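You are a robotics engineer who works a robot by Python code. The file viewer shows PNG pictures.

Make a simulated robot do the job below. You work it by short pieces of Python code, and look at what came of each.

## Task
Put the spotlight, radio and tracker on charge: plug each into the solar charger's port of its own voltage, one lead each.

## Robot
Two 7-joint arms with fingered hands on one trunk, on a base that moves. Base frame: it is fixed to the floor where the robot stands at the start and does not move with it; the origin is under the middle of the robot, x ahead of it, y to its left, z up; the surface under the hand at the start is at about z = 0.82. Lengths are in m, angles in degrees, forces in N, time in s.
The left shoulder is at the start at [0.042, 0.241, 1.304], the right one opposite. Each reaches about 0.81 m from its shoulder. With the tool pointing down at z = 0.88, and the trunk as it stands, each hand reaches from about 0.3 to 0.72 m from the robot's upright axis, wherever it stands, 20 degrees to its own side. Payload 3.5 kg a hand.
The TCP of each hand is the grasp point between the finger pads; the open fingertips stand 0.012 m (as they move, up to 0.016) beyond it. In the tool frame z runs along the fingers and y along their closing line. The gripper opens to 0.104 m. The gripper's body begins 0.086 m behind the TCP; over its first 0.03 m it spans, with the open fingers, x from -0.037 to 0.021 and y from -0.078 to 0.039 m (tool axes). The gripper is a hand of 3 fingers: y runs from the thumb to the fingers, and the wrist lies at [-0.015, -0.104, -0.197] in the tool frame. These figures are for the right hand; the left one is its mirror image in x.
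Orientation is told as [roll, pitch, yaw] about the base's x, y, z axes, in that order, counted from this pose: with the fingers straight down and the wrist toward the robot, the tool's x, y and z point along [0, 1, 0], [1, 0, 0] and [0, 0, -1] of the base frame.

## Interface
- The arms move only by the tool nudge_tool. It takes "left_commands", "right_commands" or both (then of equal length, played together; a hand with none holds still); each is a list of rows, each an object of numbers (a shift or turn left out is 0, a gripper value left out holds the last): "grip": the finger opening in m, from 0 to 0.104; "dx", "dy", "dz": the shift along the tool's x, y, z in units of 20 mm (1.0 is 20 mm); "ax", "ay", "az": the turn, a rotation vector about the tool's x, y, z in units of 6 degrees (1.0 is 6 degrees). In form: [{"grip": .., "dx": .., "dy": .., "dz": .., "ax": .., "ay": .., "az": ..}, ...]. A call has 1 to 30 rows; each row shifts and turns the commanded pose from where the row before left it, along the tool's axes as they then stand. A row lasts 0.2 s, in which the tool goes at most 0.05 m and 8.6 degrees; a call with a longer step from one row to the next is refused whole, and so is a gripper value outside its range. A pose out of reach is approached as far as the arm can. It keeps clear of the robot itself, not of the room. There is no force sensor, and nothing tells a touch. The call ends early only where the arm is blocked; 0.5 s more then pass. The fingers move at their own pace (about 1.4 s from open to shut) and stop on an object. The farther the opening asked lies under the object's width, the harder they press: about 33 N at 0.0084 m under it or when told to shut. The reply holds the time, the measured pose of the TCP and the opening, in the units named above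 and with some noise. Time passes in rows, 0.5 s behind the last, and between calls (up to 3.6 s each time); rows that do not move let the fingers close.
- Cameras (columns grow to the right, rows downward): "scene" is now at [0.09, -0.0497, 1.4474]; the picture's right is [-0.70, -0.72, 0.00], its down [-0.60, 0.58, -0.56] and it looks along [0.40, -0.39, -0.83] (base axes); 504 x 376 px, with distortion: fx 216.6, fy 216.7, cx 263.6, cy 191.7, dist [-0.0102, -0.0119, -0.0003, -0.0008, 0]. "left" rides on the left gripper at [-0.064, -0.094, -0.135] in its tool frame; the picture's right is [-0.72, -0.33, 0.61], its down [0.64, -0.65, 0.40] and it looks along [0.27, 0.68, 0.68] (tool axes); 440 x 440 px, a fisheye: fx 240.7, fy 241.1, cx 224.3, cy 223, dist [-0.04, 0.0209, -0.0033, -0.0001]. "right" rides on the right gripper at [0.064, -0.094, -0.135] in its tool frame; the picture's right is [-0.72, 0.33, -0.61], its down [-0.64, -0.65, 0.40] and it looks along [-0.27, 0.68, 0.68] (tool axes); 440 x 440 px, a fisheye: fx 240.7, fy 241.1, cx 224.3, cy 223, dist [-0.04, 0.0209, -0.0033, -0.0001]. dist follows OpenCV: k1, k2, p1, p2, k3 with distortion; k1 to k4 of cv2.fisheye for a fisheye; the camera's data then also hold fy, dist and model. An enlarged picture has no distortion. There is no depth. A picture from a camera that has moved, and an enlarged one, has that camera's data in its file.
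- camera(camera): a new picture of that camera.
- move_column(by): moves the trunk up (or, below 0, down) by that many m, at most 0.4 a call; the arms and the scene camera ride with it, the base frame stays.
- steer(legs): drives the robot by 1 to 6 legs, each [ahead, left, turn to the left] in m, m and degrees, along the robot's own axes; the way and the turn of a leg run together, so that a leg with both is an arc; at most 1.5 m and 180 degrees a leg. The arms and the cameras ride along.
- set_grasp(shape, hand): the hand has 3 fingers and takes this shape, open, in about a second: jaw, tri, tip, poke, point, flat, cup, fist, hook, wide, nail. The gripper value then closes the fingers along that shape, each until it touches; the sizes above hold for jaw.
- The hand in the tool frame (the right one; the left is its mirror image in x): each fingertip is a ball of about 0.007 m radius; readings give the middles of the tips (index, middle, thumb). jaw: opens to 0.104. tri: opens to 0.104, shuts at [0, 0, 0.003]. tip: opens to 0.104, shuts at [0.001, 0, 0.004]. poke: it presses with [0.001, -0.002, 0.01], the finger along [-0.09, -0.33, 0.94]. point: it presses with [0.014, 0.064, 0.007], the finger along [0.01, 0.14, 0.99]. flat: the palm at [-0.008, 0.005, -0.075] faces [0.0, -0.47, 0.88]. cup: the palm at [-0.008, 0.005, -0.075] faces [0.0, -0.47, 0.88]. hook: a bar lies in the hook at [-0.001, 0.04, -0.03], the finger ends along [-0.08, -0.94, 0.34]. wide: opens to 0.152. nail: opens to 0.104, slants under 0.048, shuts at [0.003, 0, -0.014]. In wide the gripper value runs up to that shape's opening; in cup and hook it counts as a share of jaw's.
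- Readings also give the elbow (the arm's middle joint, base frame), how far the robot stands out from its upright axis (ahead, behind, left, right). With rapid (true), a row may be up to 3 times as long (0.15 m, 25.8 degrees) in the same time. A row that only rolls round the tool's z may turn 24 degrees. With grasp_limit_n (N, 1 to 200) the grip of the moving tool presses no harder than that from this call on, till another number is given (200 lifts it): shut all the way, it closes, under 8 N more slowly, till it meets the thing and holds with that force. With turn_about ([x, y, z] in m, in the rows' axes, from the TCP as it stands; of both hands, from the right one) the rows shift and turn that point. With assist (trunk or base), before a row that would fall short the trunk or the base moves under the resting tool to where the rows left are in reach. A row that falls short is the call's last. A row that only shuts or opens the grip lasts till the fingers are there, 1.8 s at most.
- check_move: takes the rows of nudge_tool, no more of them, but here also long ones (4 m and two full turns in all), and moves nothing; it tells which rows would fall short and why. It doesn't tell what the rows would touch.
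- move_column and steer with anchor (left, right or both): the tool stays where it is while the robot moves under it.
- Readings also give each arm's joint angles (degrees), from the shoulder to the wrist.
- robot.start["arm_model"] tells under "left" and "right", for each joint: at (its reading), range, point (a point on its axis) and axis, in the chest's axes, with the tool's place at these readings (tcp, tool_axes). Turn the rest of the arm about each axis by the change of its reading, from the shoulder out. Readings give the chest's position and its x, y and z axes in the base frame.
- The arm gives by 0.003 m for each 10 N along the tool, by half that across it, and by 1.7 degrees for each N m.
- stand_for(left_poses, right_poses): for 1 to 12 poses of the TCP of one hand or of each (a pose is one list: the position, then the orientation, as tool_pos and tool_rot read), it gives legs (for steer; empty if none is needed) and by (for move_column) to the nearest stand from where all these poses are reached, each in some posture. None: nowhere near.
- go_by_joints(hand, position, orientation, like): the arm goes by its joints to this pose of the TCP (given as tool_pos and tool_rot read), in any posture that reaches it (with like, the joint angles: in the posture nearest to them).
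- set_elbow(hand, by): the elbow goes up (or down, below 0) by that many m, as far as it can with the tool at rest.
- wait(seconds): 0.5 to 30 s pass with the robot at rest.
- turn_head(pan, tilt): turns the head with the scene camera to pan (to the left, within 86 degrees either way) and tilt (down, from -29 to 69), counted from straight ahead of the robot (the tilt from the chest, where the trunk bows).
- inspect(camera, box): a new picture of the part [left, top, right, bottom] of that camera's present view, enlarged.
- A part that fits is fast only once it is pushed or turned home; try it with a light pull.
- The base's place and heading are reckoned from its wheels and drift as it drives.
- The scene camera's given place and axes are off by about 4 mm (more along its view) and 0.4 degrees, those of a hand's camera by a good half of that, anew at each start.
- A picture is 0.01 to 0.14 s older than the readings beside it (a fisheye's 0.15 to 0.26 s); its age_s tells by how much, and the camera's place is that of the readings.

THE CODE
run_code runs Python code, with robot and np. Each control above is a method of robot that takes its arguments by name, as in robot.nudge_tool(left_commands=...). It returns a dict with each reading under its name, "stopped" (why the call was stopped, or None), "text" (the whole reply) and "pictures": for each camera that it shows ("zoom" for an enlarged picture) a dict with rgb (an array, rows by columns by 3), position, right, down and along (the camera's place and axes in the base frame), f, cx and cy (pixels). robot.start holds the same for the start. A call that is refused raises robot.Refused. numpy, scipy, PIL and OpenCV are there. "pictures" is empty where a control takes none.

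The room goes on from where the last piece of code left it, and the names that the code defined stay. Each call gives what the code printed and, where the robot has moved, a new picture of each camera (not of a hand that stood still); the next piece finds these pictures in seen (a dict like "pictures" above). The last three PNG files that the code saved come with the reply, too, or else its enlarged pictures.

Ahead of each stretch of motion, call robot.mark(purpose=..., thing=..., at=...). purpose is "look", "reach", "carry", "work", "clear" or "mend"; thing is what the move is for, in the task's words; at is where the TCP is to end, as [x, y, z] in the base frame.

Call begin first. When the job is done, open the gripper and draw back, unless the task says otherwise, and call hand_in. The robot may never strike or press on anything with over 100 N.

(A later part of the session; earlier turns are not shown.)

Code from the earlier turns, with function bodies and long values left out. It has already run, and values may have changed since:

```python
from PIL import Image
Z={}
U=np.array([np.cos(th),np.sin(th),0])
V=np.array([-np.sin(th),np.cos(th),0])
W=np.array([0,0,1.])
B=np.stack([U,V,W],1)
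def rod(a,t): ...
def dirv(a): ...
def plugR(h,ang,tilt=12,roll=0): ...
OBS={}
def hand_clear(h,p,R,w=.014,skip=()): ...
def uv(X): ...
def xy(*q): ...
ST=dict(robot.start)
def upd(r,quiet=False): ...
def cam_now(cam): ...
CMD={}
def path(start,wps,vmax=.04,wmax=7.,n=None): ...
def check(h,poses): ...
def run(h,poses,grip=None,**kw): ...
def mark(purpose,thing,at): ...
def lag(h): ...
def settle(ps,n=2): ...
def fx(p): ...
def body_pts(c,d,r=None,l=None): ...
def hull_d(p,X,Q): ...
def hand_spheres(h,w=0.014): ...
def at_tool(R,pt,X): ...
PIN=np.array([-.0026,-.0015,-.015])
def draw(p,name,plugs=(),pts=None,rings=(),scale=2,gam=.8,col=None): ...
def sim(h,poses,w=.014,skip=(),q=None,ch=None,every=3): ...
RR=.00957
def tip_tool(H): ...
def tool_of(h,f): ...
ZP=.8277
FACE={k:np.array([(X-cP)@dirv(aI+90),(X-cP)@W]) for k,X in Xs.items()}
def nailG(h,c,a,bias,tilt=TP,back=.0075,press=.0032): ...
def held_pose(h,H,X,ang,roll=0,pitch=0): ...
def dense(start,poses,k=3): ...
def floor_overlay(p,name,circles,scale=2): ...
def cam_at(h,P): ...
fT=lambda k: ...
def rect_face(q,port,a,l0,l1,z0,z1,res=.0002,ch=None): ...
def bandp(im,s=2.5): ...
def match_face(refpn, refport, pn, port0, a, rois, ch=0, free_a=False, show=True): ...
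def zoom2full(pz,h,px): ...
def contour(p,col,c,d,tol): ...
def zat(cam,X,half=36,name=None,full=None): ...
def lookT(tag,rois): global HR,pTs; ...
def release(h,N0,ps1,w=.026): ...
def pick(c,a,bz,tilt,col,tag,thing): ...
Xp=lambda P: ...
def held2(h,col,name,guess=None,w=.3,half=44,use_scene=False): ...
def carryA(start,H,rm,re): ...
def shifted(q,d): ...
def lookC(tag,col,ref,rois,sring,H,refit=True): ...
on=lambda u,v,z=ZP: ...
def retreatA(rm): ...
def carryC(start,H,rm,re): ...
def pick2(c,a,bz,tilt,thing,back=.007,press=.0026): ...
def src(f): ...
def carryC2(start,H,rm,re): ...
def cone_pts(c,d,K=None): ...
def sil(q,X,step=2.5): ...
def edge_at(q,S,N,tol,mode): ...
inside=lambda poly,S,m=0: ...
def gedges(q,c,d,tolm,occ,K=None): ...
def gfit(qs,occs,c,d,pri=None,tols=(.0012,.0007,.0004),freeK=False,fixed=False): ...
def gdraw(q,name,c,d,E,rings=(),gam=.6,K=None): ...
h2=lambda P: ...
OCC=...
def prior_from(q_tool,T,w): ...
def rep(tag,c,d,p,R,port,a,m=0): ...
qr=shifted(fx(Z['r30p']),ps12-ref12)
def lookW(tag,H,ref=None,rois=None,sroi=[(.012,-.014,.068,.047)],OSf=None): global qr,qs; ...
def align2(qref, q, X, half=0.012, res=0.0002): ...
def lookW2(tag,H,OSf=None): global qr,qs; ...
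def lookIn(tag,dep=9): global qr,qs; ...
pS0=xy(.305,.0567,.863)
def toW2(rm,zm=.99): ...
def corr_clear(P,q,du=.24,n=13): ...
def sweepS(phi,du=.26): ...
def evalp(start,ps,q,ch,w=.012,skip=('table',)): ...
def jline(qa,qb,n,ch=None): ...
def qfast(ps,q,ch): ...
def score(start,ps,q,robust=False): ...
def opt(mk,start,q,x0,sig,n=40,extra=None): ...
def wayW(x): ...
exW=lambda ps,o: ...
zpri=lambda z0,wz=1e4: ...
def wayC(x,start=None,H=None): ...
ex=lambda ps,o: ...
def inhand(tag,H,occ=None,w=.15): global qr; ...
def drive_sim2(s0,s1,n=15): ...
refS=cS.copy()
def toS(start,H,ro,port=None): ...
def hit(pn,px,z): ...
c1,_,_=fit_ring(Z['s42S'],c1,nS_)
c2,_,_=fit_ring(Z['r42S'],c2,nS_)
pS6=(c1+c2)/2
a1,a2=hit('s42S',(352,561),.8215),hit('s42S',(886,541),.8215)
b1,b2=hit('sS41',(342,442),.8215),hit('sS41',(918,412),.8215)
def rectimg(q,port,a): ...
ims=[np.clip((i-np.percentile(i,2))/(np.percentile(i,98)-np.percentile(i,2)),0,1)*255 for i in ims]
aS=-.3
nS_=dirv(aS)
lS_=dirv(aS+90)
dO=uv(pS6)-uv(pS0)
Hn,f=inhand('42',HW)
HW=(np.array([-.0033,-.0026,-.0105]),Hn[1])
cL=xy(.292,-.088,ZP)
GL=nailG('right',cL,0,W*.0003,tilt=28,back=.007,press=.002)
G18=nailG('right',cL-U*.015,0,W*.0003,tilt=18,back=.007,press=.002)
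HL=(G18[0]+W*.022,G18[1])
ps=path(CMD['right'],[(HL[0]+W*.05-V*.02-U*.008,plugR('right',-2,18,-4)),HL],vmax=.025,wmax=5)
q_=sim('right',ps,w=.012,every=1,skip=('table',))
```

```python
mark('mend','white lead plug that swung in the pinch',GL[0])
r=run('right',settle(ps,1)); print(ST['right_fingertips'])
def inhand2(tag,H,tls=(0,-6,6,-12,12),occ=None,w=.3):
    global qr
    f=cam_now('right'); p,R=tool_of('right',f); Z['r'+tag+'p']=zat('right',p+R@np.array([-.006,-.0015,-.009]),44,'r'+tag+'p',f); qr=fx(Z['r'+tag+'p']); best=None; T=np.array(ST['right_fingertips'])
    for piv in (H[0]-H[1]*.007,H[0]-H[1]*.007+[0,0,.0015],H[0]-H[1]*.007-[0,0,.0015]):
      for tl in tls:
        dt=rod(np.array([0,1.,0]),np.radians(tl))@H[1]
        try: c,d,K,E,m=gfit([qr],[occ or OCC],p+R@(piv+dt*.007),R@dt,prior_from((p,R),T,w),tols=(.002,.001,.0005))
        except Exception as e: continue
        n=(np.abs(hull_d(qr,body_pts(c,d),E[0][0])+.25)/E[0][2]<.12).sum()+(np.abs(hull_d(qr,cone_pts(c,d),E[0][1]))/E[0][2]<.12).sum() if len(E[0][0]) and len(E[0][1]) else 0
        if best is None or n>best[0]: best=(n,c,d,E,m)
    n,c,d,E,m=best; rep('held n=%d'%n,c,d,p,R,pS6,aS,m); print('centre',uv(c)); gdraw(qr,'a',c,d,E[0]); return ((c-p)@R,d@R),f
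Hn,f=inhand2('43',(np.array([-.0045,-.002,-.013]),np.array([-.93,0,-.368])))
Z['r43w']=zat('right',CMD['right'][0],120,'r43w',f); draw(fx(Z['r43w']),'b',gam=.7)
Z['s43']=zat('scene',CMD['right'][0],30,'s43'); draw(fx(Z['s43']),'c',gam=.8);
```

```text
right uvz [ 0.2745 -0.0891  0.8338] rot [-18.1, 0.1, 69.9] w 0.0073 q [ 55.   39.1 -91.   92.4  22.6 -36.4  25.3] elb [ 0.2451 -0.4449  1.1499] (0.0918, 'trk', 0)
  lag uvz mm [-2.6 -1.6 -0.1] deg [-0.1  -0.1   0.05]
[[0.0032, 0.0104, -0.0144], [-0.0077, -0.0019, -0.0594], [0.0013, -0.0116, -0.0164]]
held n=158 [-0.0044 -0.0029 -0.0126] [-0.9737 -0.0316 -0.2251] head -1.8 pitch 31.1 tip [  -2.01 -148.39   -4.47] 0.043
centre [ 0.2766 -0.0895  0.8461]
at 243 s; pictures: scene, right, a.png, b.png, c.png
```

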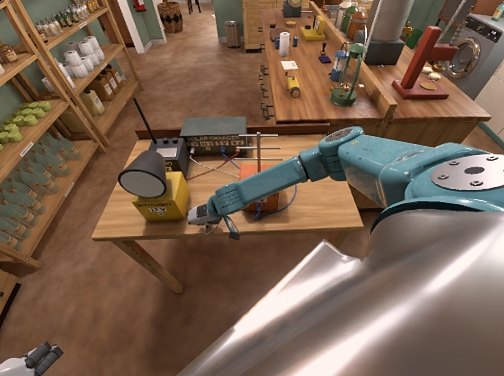

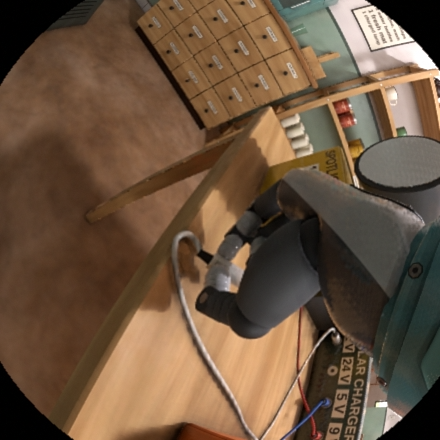

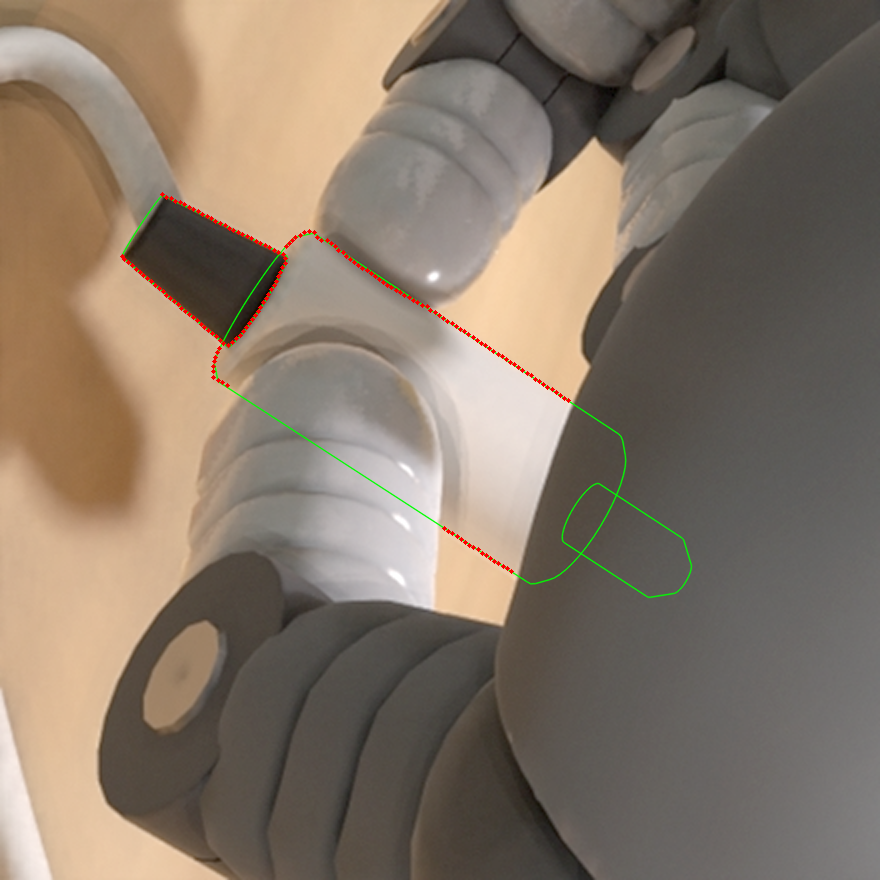

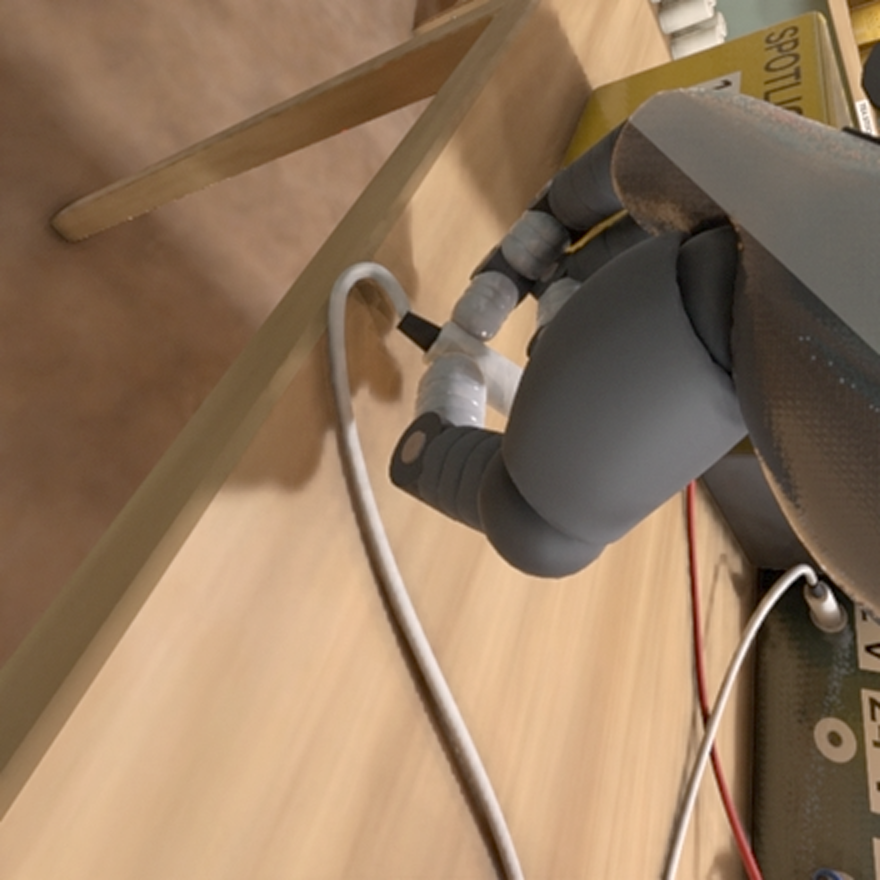

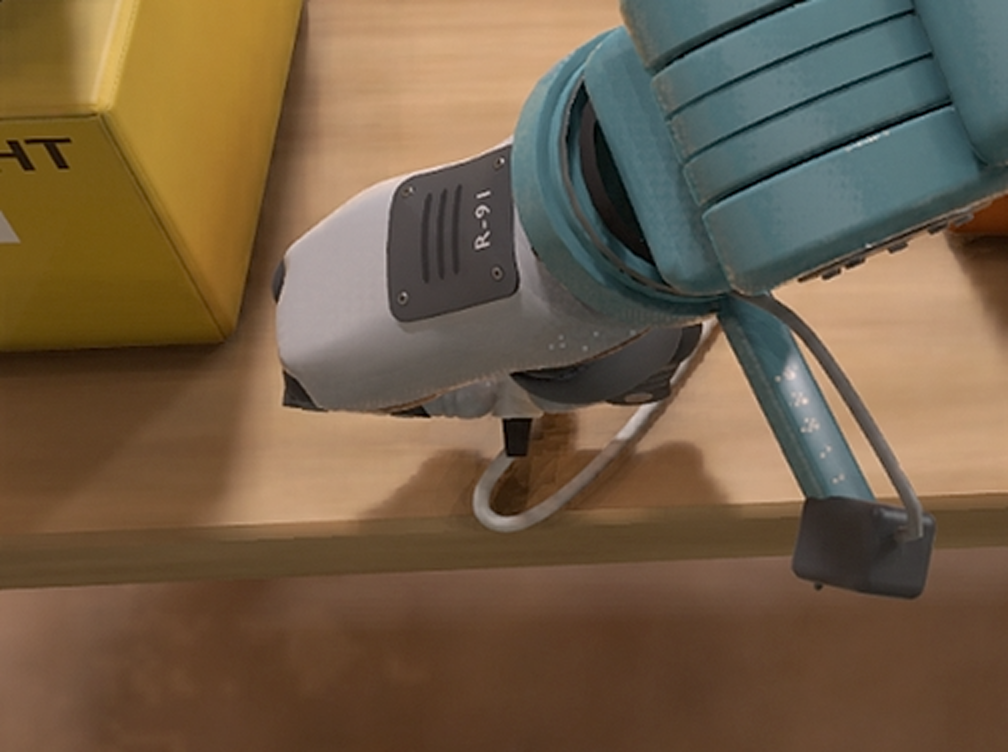

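```python
for px in ((338,330),(350,430),(378,530),(410,630),(450,730),(490,820)): print(uv(hit('r43w',px,.8232)))
for px in ((545,510),(590,470),(650,410),(712,325)): print('scene',uv(hit('s43',px,.8232)))
print([ (uv(GL[0]+GL[1]@s[:3]).round(4).tolist(),s[3]) for s in hand_spheres('right',.012)[[0,1,8,9]]])
```

```text
[ 0.2477 -0.0982  0.8232]
[ 0.2658 -0.1146  0.8232]
[ 0.2881 -0.1277  0.8232]
[ 0.3122 -0.1405  0.8232]
[ 0.3403 -0.1526  0.8232]
[ 0.3689 -0.1637  0.8232]
scene [ 0.2453 -0.0957  0.8232]
scene [ 0.2564 -0.1062  0.8232]
scene [ 0.2736 -0.1205  0.8232]
scene [ 0.2992 -0.1353  0.8232]
[([0.2846, -0.0755, 0.8252], np.float64(0.0072)), ([0.28, -0.0545, 0.8318], np.float64(0.008)), ([0.2855, -0.1015, 0.8257], np.float64(0.0072)), ([0.2841, -0.1245, 0.8306], np.float64(0.0085))]
at 243 s; pictures: none, as the robot has not moved
```

```python
pvt=Hn[0]-Hn[1]*.007; print(pvt); X0=CMD['right'][0]+CMD['right'][1]@pvt; print(uv(X0))
def Lp(du,z,tilt,roll): 
    X=X0+U*du+V*du*.3; X[2]=z; return at_tool(plugR('right',0,tilt,roll),pvt,X)
ps=[Lp(.002,.837,18,-.5),Lp(.006,.833,18.5,-1),Lp(.010,.8300,20,-1.5),Lp(.013,.8280,23.5,-2),Lp(.014,.8268,27,-2)]
mark('mend','white lead plug that swung in the pinch',ps[-1][0])
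r=run('right',settle(ps,2)); print(ST['right_fingertips'])
t_=np.radians(22); Hn,f=inhand2('44',(pvt+np.array([-np.cos(t_),0,np.sin(t_)])*.007-[0,0,.001],np.array([-np.cos(t_),-.02,np.sin(t_)])))
Z['r44w']=zat('right',CMD['right'][0],120,'r44w',f); draw(fx(Z['r44w']),'b',gam=.7);
```

```text
[ 0.0024 -0.0027 -0.011 ]
[ 0.2714 -0.0902  0.8437]
right uvz [ 0.2922 -0.0835  0.8205] rot [-26.9, 2.1, 69.7] w 0.0072 q [ 51.8  35.3 -89.6  88.4  11.1 -40.7  26.8] elb [ 0.2308 -0.4309  1.1302] (0.089, 'trk', 0)
  lag uvz mm [-0.4  0.1  2.5] deg [-0.1   0.1  -0.15]
[[0.0032, 0.0104, -0.0144], [-0.0077, -0.0019, -0.0594], [0.0018, -0.0116, -0.0149]]
held n=136 [-0.0044 -0.0032 -0.0115] [-0.9917  0.0152  0.1283] head 1.8 pitch 19.6 tip [  15.08 -143.13  -22.99] 0.051
centre [ 0.2917 -0.0857  0.8318]
at 245 s; pictures: scene, right, a.png, b.png
```

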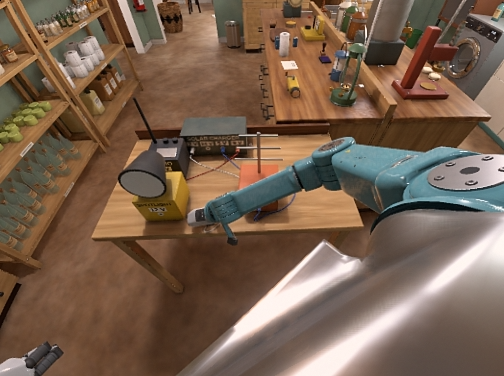

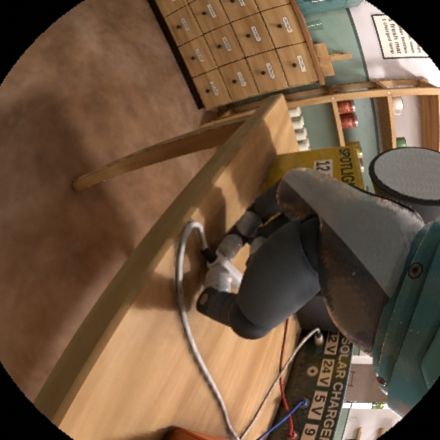

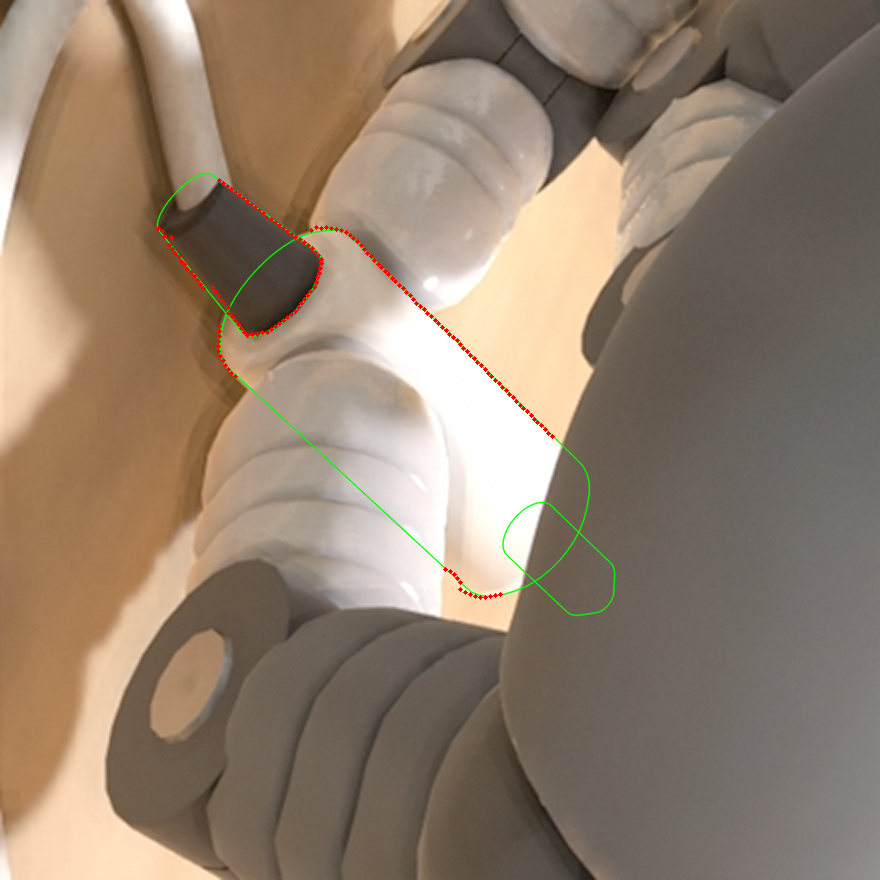

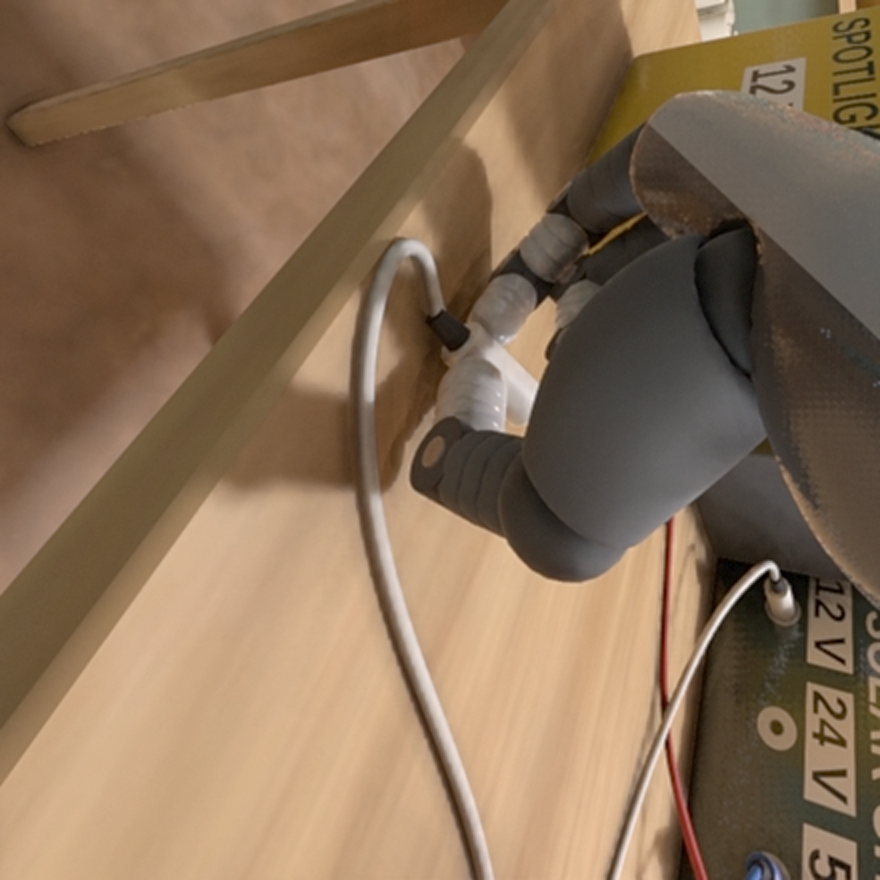

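```python
ps=[Lp(.016,.8265,27.5,-2),Lp(.018,.826,28,-2),Lp(.020,.8255,28,-2)]
mark('mend','white lead plug that swung in the pinch',ps[-1][0])
r=run('right',settle(ps,2)); print(ST['right_fingertips'])
t_=np.radians(22); Hn,f=inhand2('45',(pvt+np.array([-np.cos(t_),0,np.sin(t_)])*.007-[0,0,.001],np.array([-np.cos(t_),-.02,np.sin(t_)])))
Z['r45w']=zat('right',CMD['right'][0],120,'r45w',f); draw(fx(Z['r45w']),'b',gam=.7);
```

```text
right uvz [ 0.2968 -0.0819  0.8197] rot [-27.9, 2.1, 69.9] w 0.007 q [ 51.8  34.9 -89.5  87.4  10.2 -40.3  26.7] elb [ 0.2311 -0.4287  1.1288] (0.0865, 'trk', 0)
  lag uvz mm [-1.9 -0.1  2.9] deg [-0.1   0.1   0.05]
[[0.0061, 0.0091, -0.0141], [-0.0077, -0.0019, -0.0594], [0.0029, -0.0117, -0.0159]]
held n=132 [-0.0033 -0.0022 -0.0111] [-0.972   0.1194  0.2026] head 7.9 pitch 15.7 tip [  17.43 -137.57  -25.65] 0.049
centre [ 0.2938 -0.0826  0.8307]
at 246 s; pictures: scene, right, a.png, b.png
```

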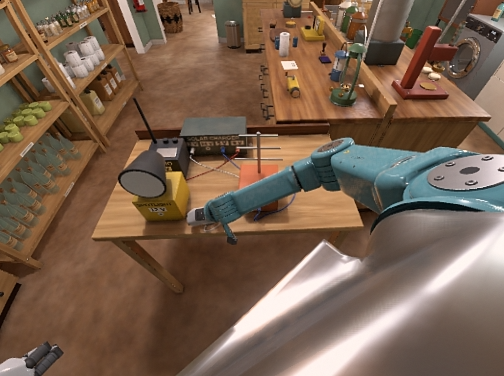

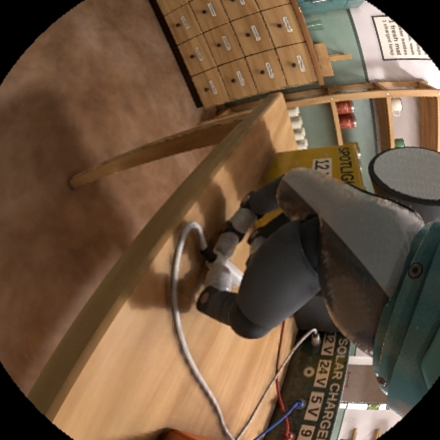

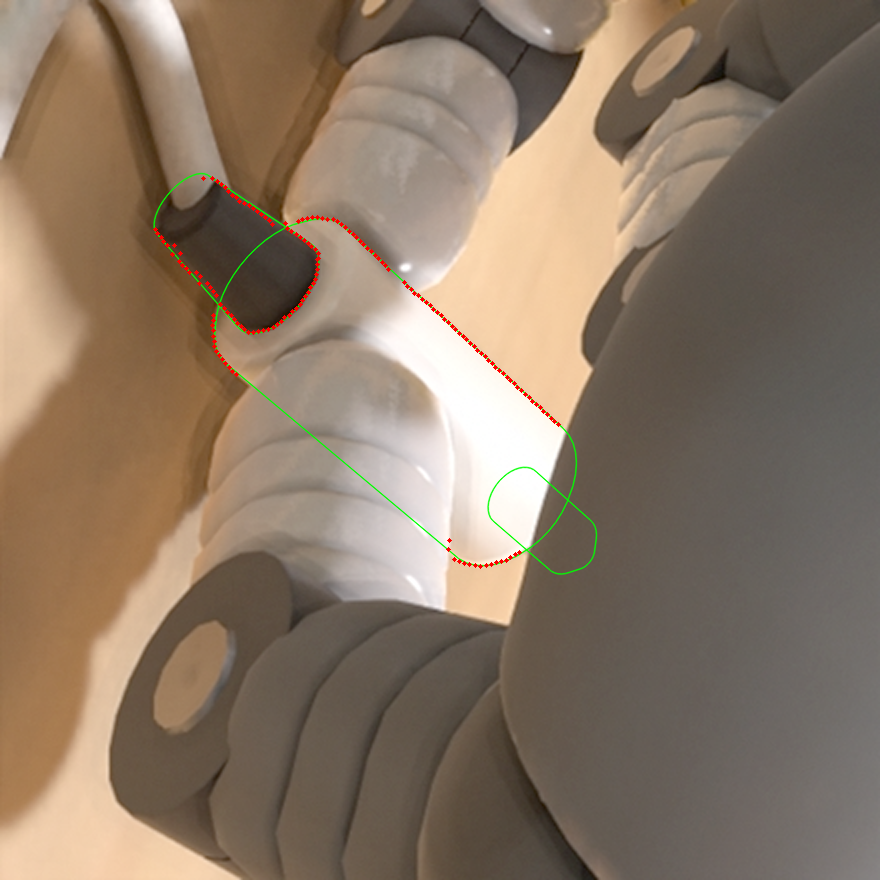

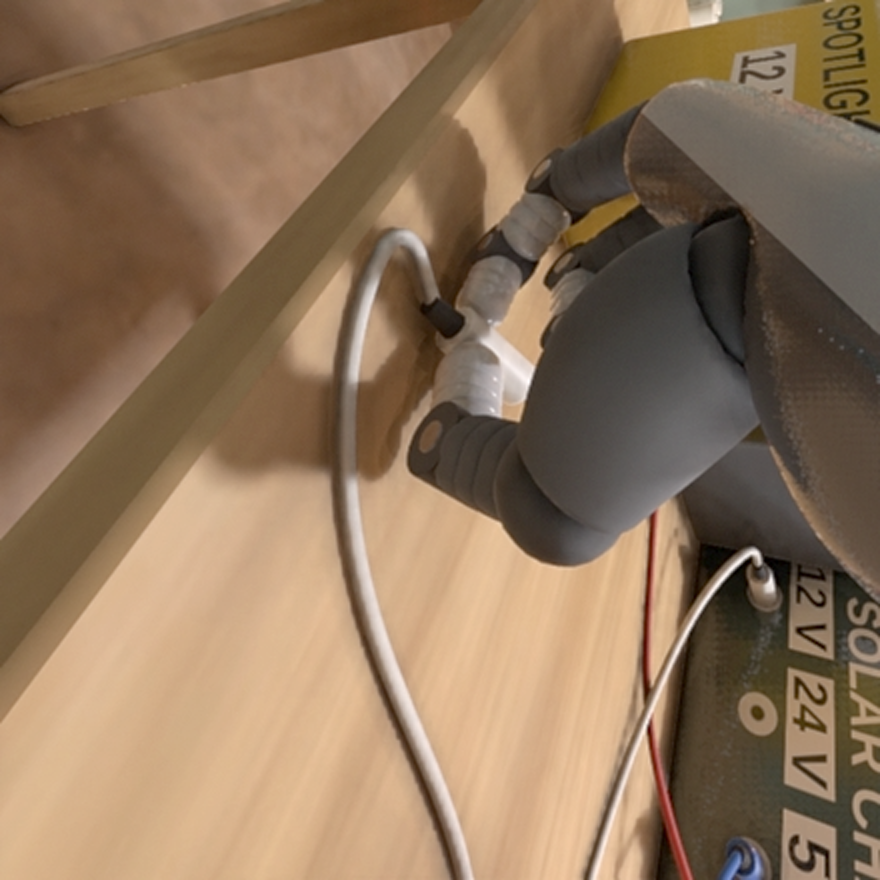

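```python
P0=CMD['right']; N0=(P0[0]-U*.003+W*.002,P0[1]); HV=(N0[0]+W*.017-U*.002,plugR('right',0,26,0))
mark('mend','white lead plug that swung in the pinch',HV[0])
r=release('right',N0,[(N0[0]+W*.006,N0[1]),HV,HV,HV],w=.026)
f=cam_now('right'); Z['r46']=zat('right',xy(.293,-.083,ZP),55,'r46',f); q=fx(Z['r46']); gdraw(q,'a',xy(.293,-.083,ZP),dirv(5),([],[]),gam=.7)
Z['s46']=zat('scene',xy(.293,-.083,ZP),24,'s46'); gdraw(fx(Z['s46']),'b',xy(.293,-.083,ZP),dirv(5),([],[]),gam=.7)
```

```text
right uvz [ 0.293  -0.0809  0.8359] rot [-26.2, -0.1, 69.8] w 0.0274 q [ 52.3  37.5 -88.3  91.8  11.7 -40.5  27. ] elb [ 0.2382 -0.4403  1.1316] (0.0958, 'trk', 0)
  lag uvz mm [-0.7  0.9  0.1] deg [ 0.1  -0.2  -0.05]
at 249 s; pictures: scene, right, a.png, b.png
```

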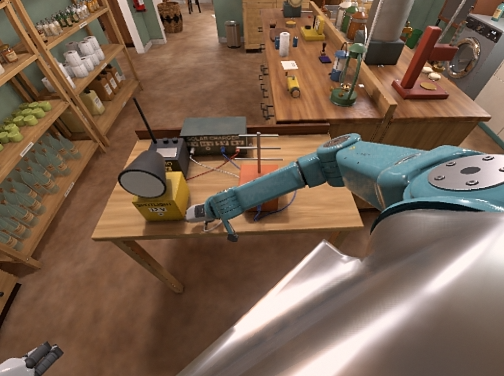

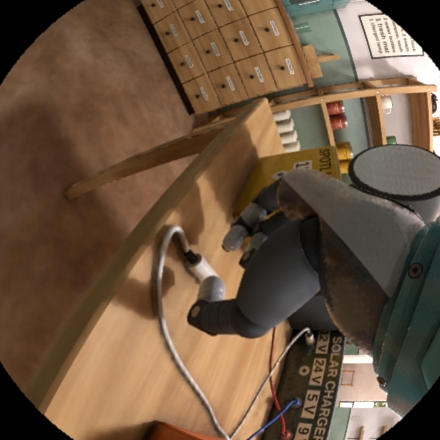

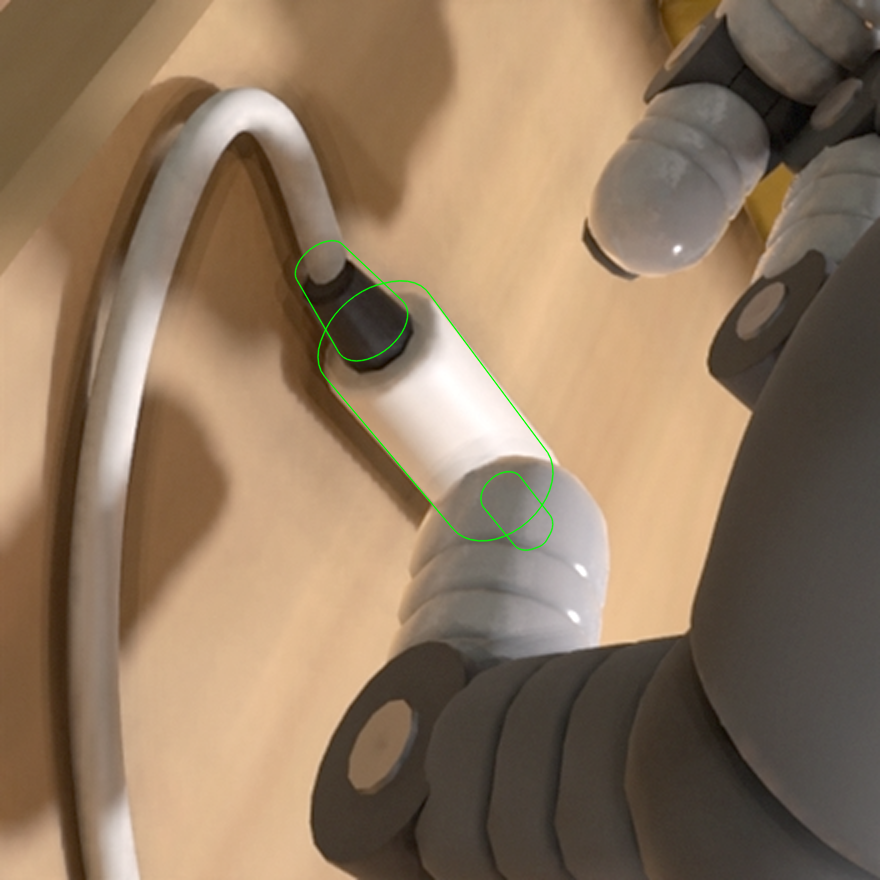

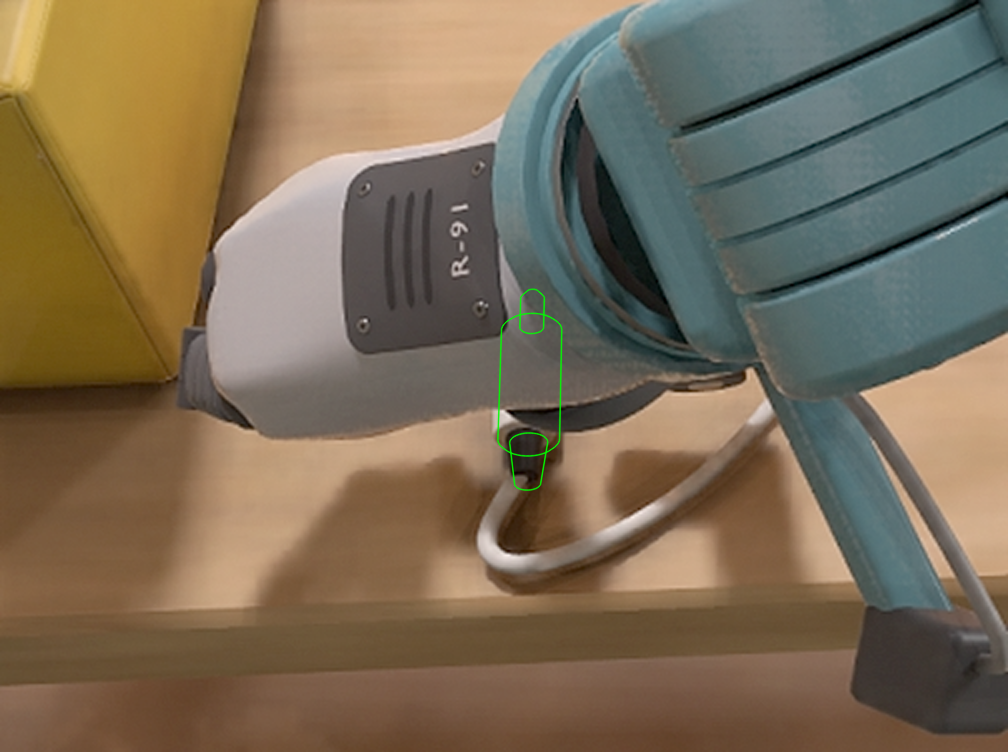

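```python
OT=[h2([(385,680),(400,600),(415,530),(445,490),(490,458),(545,452),(590,480),(615,550),(612,700)])]
p,R=Z['r46']['TOOL']; off=p-CMD['right'][0]; print('pic-cmd',(off@B*1000).round(1))
for nm_,pri in (('z free',zpri(ZP,1)),('z +1',zpri(ZP+.001)),('z -1',zpri(ZP-.001)),('z fixed',zpri(ZP))):
    c,d,K,E,m=gfit([q],[OT],xy(.295,-.083,ZP),dirv(8),pri,tols=(.002,.001,.0005)); print(nm_,uv(c),'head %.1f'%np.degrees(np.arctan2(d@V,d@U)),round(m,3))
gdraw(q,'a',c,d,E[0],gam=.7); gdraw(fx(Z['s46']),'b',c,d,([],[]),gam=.7)
for px in ((160,220),(110,430),(92,650),(110,860)): print(uv(hit('r46',px,.8232)))
G=nailG('right',c,10,W*.0003,tilt=26,back=.007,press=.0026); print([(uv(G[0]+G[1]@s[:3]).round(4).tolist(),s[3]) for s in hand_spheres('right',.024)[[0,1,8,9]]],hand_clear('right',*G,.024,('table',)))
```

```text
pic-cmd [-0.4  0.2  1.9]
z free [ 0.2923 -0.0847  0.8299] head 6.5 0.068
z +1 [ 0.2935 -0.0837  0.8287] head 6.5 0.092
z -1 [ 0.2955 -0.0818  0.8267] head 6.9 0.096
z fixed [ 0.2945 -0.0827  0.8277] head 6.7 0.096
[ 0.2543 -0.0936  0.8232]
[ 0.2623 -0.1101  0.8232]
[ 0.273  -0.1237  0.8232]
[ 0.2862 -0.1343  0.8232]
[([0.284, -0.0658, 0.8246], np.float64(0.0072)), ([0.276, -0.0459, 0.8314], np.float64(0.008)), ([0.2915, -0.103, 0.8251], np.float64(0.0072)), ([0.2942, -0.1259, 0.83], np.float64(0.0085))] (0.0293, 'spot', 6)
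at 249 s; pictures: a.png, b.png
```

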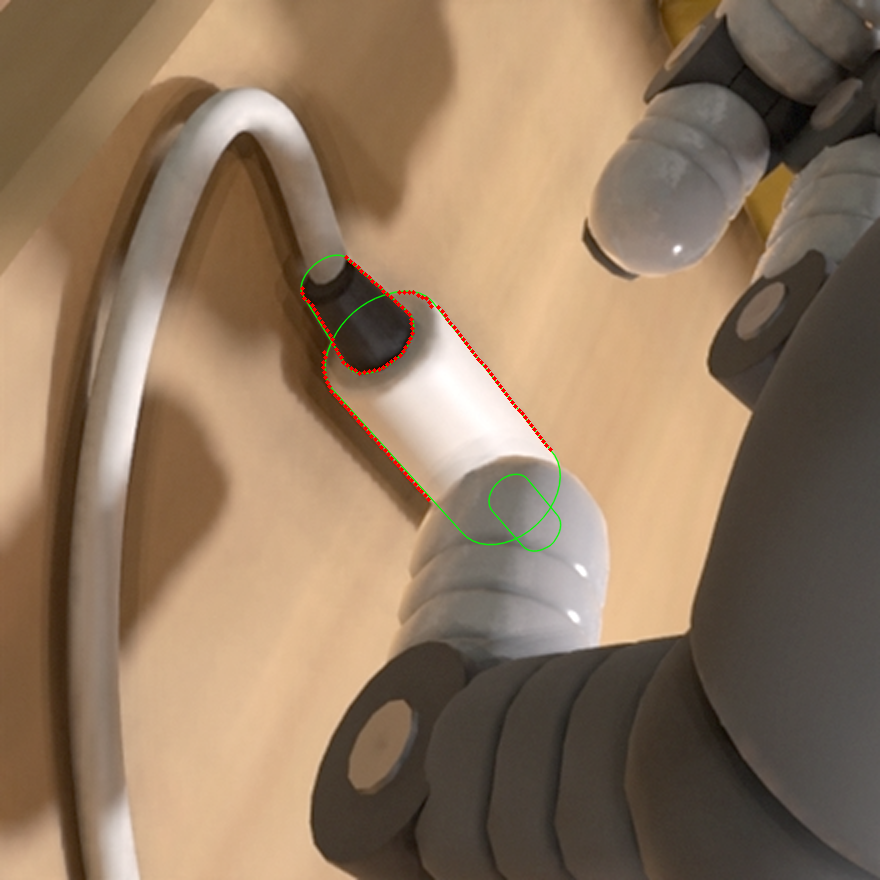

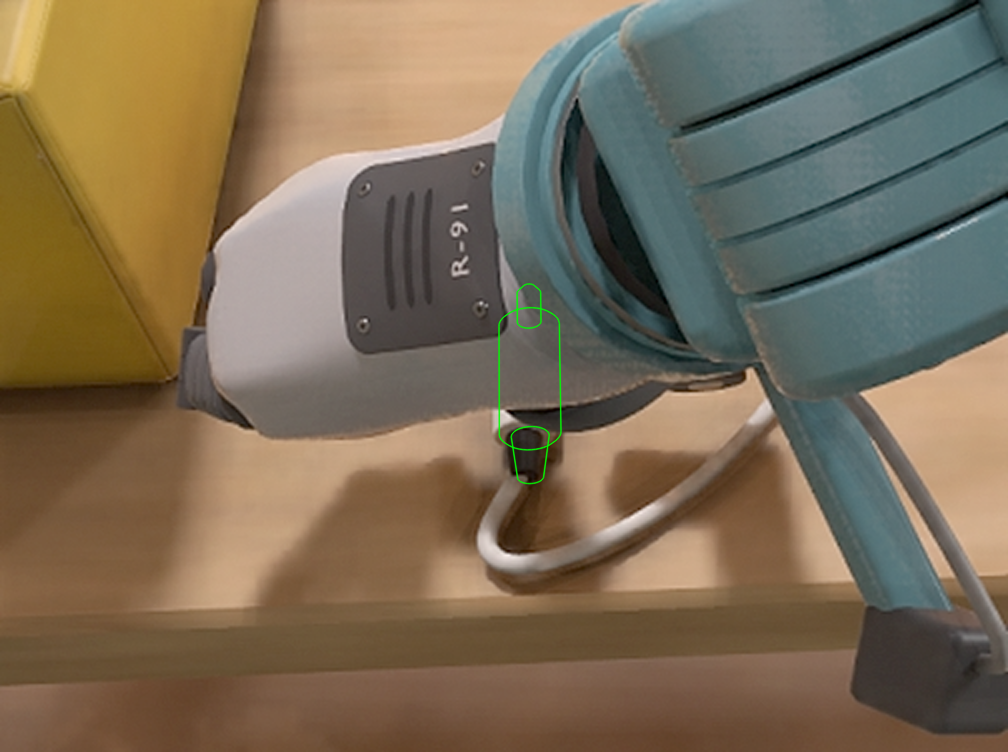

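```python
cW3=xy(.2950,-.0826,ZP); aW=6.7
G=nailG('right',cW3,aW,W*.0005,tilt=27,back=.0065,press=.0026); ps=[(G[0]+W*z,G[1]) for z in (.016,.009,.004,.001,0)]
mark('mend','white lead plug that swung in the pinch',G[0])
r=run('right',ps,grip=.024); print(ST['right_fingertips'])
r=upd(robot.nudge_tool(right_commands=[dict(grip=0)],grasp_limit_n=6)); print(ST['right_gripper_width'],ST['right_fingertips'])
r=upd(robot.nudge_tool(right_commands=[dict(grip=0),dict(grip=0)],grasp_limit_n=20)); print(ST['right_gripper_width'],ST['right_fingertips']); lag('right')
t_=np.radians(27); Hn,f=inhand2('47',(np.array([-.0025,-.003,-.012]),np.array([-np.cos(t_),-.02,np.sin(t_)])),tls=(0,-4,4))
Z['r47w']=zat('right',CMD['right'][0],120,'r47w',f); draw(fx(Z['r47w']),'b',gam=.7);
```

```text
right uvz [ 0.2969 -0.0801  0.8165] rot [-27.1, -0.4, 76.6] w 0.0244 q [ 52.3  36.8 -90.6  85.9  12.4 -30.7  21.8] elb [ 0.2354 -0.4368  1.1329] (0.07, 'trk', 0)
  lag uvz mm [-0.7  1.7  4.1] deg [ 0.41 -0.05  0.05]
[[0.0021, 0.0175, -0.0149], [-0.009, -0.0049, -0.0486], [0.0017, -0.0204, -0.0162]]
0.0161 [[0.0029, 0.0134, -0.0137], [-0.009, -0.0049, -0.0486], [0.0019, -0.0152, -0.0152]]
0.0096 [[0.0027, 0.0108, -0.0151], [-0.0095, -0.004, -0.0531], [0.0027, -0.0122, -0.0159]]
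  lag uvz mm [-1.3  0.9  3.1] deg [0.29 0.13 0.05]
held n=132 [-0.0017 -0.0028 -0.0121] [-0.9235  0.0158  0.3832] head 7.8 pitch 4.4 tip [  16.85 -138.38  -34.03] 0.057
centre [ 0.2924 -0.0834  0.8268]
at 252 s; pictures: scene, right, a.png, b.png
```

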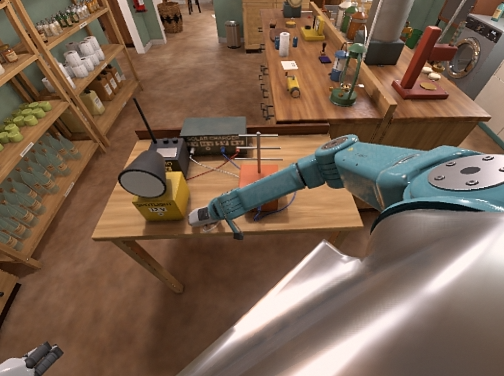

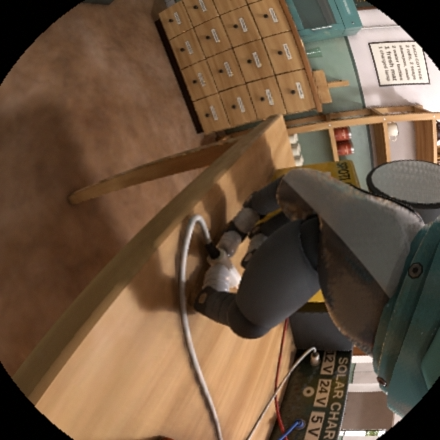

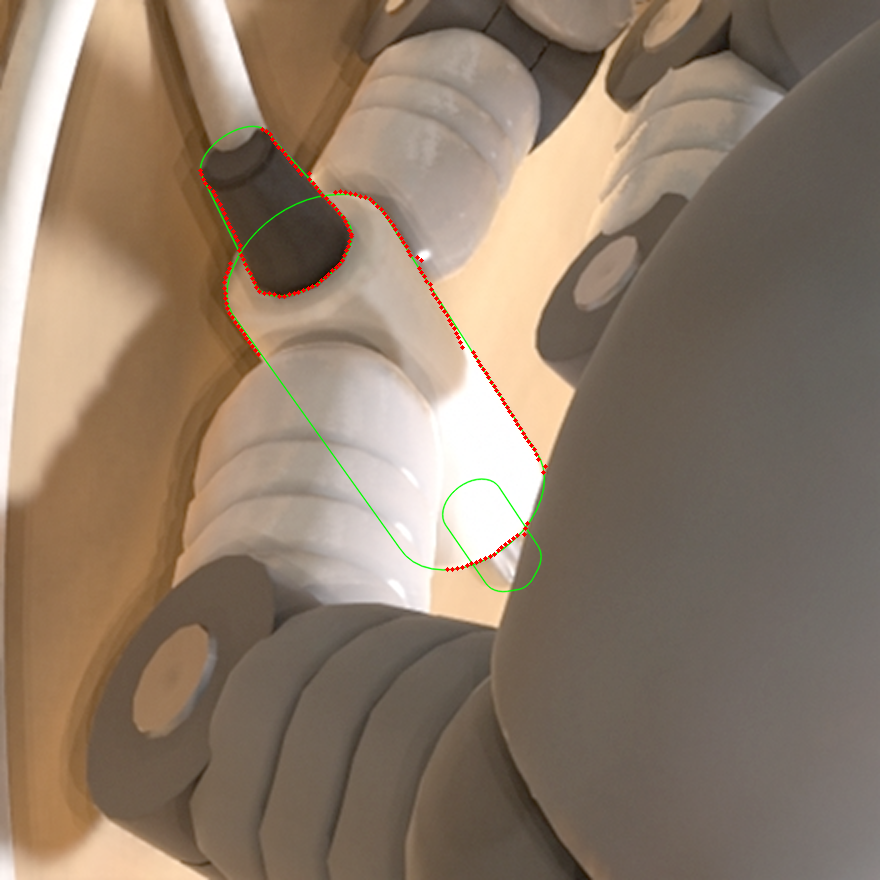

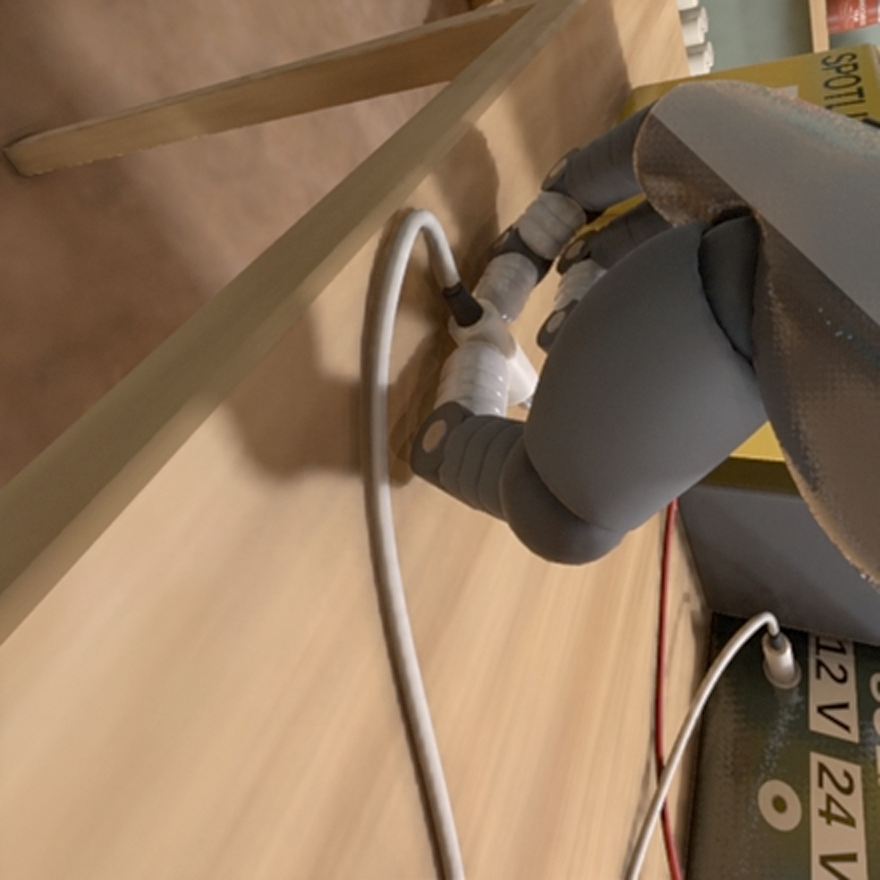

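```python
t_=np.radians(21.5); HW=(np.array([-.0027,-.0024,-.0107]),np.array([-np.cos(t_),0,np.sin(t_)]))
P0=CMD['right']; up=[(P0[0]+W*z,P0[1]) for z in (.005,.009)]
ps=up+path(up[-1],[held_pose('right',HW,xy(.299,-.066,.8355),4,0,-3),held_pose('right',HW,xy(.2875,-.02,.836),2,0,-2),held_pose('right',HW,xy(.287,.048,.838),0,1,-2),held_pose('right',HW,xy(.287,.062,.852),aS,3,-1),held_pose('right',HW,pS6-nS_*.011,aS,4)],vmax=.014,wmax=3)
sim('right',ps,w=.012,every=1,skip=('table',)); check('right',ps); print([round(float(uv(p_+R_@tip_tool(HW))[0]),4) for p_,R_ in ps]); print([round(float(uv(p_+R_@tip_tool(HW))[2]),4) for p_,R_ in ps])
```

```text
0 [ 0.298 -0.082  0.817] [ 53.  37. -91.  86.  13. -31.  22.] e 0.0 elb [ 0.24 -0.44  1.14] (0.0281, 'spot', 6) (0.0711, 'trk', 0)
1 [ 0.298 -0.082  0.821] [ 53.  37. -91.  87.  13. -32.  22.] e 0.0 elb [ 0.24 -0.44  1.14] (0.0281, 'spot', 6) (0.0736, 'trk', 0)
2 [ 0.295 -0.081  0.822] [ 53.  37. -91.  87.  15. -32.  22.] e 0.0 elb [ 0.24 -0.44  1.14] (0.0278, 'spot', 6) (0.0752, 'trk', 0)
3 [ 0.287 -0.077  0.824] [ 55.  37. -92.  88.  18. -32.  21.] e 0.0 elb [ 0.24 -0.43  1.14] (0.026, 'spot', 6) (0.0793, 'trk', 0)
4 [ 0.281 -0.071  0.825] [ 56.  36. -93.  87.  23. -32.  21.] e 0.0 elb [ 0.24 -0.43  1.15] (0.0232, 'spot', 6) (0.0825, 'trk', 0)
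5 [ 0.275 -0.063  0.826] [ 57.  34. -93.  86.  26. -32.  21.] e 0.0 elb [ 0.24 -0.42  1.15] (0.0202, 'spot', 6) (0.0854, 'trk', 0)
6 [ 0.271 -0.051  0.826] [ 57.  32. -93.  85.  25. -34.  22.] e 0.0 elb [ 0.24 -0.41  1.14] (0.0197, 'spot', 6) (0.0932, 'trk', 0)
7 [ 0.267 -0.039  0.826] [ 57.  30. -92.  83.  25. -35.  22.] e 0.0 elb [ 0.24 -0.4   1.14] (0.0224, 'spot', 6) (0.0996, 'trk', 1)
8 [ 0.265 -0.026  0.826] [ 57.  27. -92.  80.  25. -35.  23.] e 0.0 elb [ 0.23 -0.38  1.14] (0.0242, 'spot', 6) (0.1052, 'trk', 1)
9 [ 0.265 -0.013  0.826] [ 57.  25. -92.  78.  25. -36.  22.] e 0.0 elb [ 0.23 -0.37  1.14] (0.0245, 'spot', 6) (0.1029, 'lamp', 0)
10 [0.265 0.    0.826] [ 58.  22. -92.  75.  26. -35.  22.] e 0.0 elb [ 0.22 -0.36  1.14] (0.0244, 'spot', 6) (0.0934, 'lamp', 0)
11 [0.265 0.013 0.826] [ 58.  20. -92.  72.  27. -35.  22.] e 0.0 elb [ 0.22 -0.35  1.14] (0.0243, 'spot', 6) (0.0846, 'lamp', 0)
12 [0.265 0.026 0.827] [ 59.  17. -92.  68.  28. -34.  21.] e 0.0 elb [ 0.21 -0.33  1.14] (0.0241, 'spot', 6) (0.0764, 'lamp', 0)
13 [0.265 0.039 0.827] [ 59.  15. -92.  65.  29. -34.  21.] e 0.0 elb [ 0.21 -0.32  1.14] (0.0239, 'spot', 6) (0.0692, 'lamp', 0)
14 [0.265 0.052 0.828] [ 59.  12. -91.  61.  29. -33.  20.] e 0.0 elb [ 0.2  -0.31  1.14] (0.0237, 'spot', 6) (0.0638, 'lamp', 0)
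15 [0.265 0.063 0.836] [ 60.  11. -91.  60.  28. -33.  21.] e 0.0 elb [ 0.2  -0.3   1.14] (0.0239, 'spot', 6) (0.063, 'lamp', 0)
16 [0.266 0.064 0.848] [ 60.  13. -90.  64.  25. -35.  23.] e 0.0 elb [ 0.2  -0.31  1.14] (0.0235, 'spot', 6) (0.0675, 'lamp', 0)
17 [0.266 0.061 0.852] [ 60.  14. -89.  66.  24. -35.  24.] e 0.0 elb [ 0.21 -0.31  1.14] (0.023, 'spot', 6) (0.0697, 'lamp', 0)
rows 18 worst hand (0.0197, 'spot', 6, 6) arm (0.063, 'lamp', 0, 15) err 0.0 margin 34
check: every row is in reach
[0.3186, 0.3186, 0.316, 0.3089, 0.3029, 0.2981, 0.2933, 0.2901, 0.288, 0.2874, 0.2873, 0.2872, 0.2871, 0.287, 0.287, 0.287, 0.2878, 0.2885]
[0.8304, 0.8344, 0.8348, 0.8356, 0.8359, 0.8355, 0.8357, 0.8358, 0.8359, 0.836, 0.8361, 0.8364, 0.8367, 0.8373, 0.8384, 0.8463, 0.8588, 0.8627]
at 252 s; pictures: scene
```

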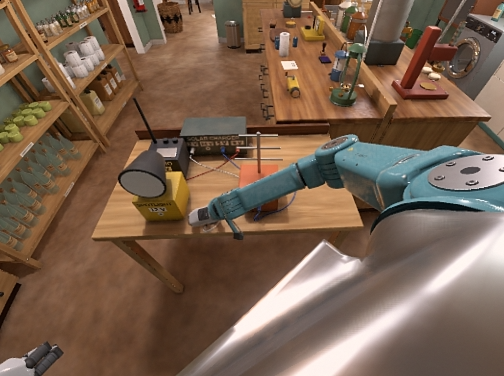

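```python
mark('carry','white lead plug to the spotlight',ps[-1][0])
r=run('right',settle(ps,2)); print(ST['right_fingertips'])
Hn,f=inhand2('48',HW,tls=(0,-5,5,-10,10),w=.15)
Z['rf48']=zat('right',pS6-V*.025+W*.018,80,'rf48',f); draw(fx(Z['rf48']),'b',rings=[(pS6,nS_,RR)],pts=np.array([pS6+lS_*FACE[k][0]+W*FACE[k][1] for k in('lTR','lBR')]),gam=.7)
Z['s48p']=zat('scene',pS6-U*.02+W*.02,24,'s48p'); p,R=Z['r48p']['TOOL']; gdraw(fx(Z['s48p']),'c',p+R@Hn[0],R@Hn[1],([],[]),rings=[(pS6,nS_,RR)])
```

```text
right uvz [0.2662 0.0597 0.8529] rot [-21.7, -4.0, 69.6] w 0.0084 q [ 60.2  14.4 -90.6  67.1  23.  -35.4  25.7] elb [ 0.2101 -0.3153  1.1425] (0.0714, 'lamp', 0)
  lag uvz mm [-0.3 -1.7  1. ] deg [-0.   -0.2   0.04]
[[0.003, 0.0094, -0.0131], [-0.0087, -0.0022, -0.0588], [0.002, -0.0131, -0.0147]]
held n=182 [-0.002  -0.0042 -0.0124] [-0.937  -0.0161  0.3487] head -1.1 pitch 1.1 tip [-12.96  -3.6    2.05] 0.044
centre [0.263  0.0551 0.8642]
at 256 s; pictures: scene, right, a.png, b.png, c.png
```

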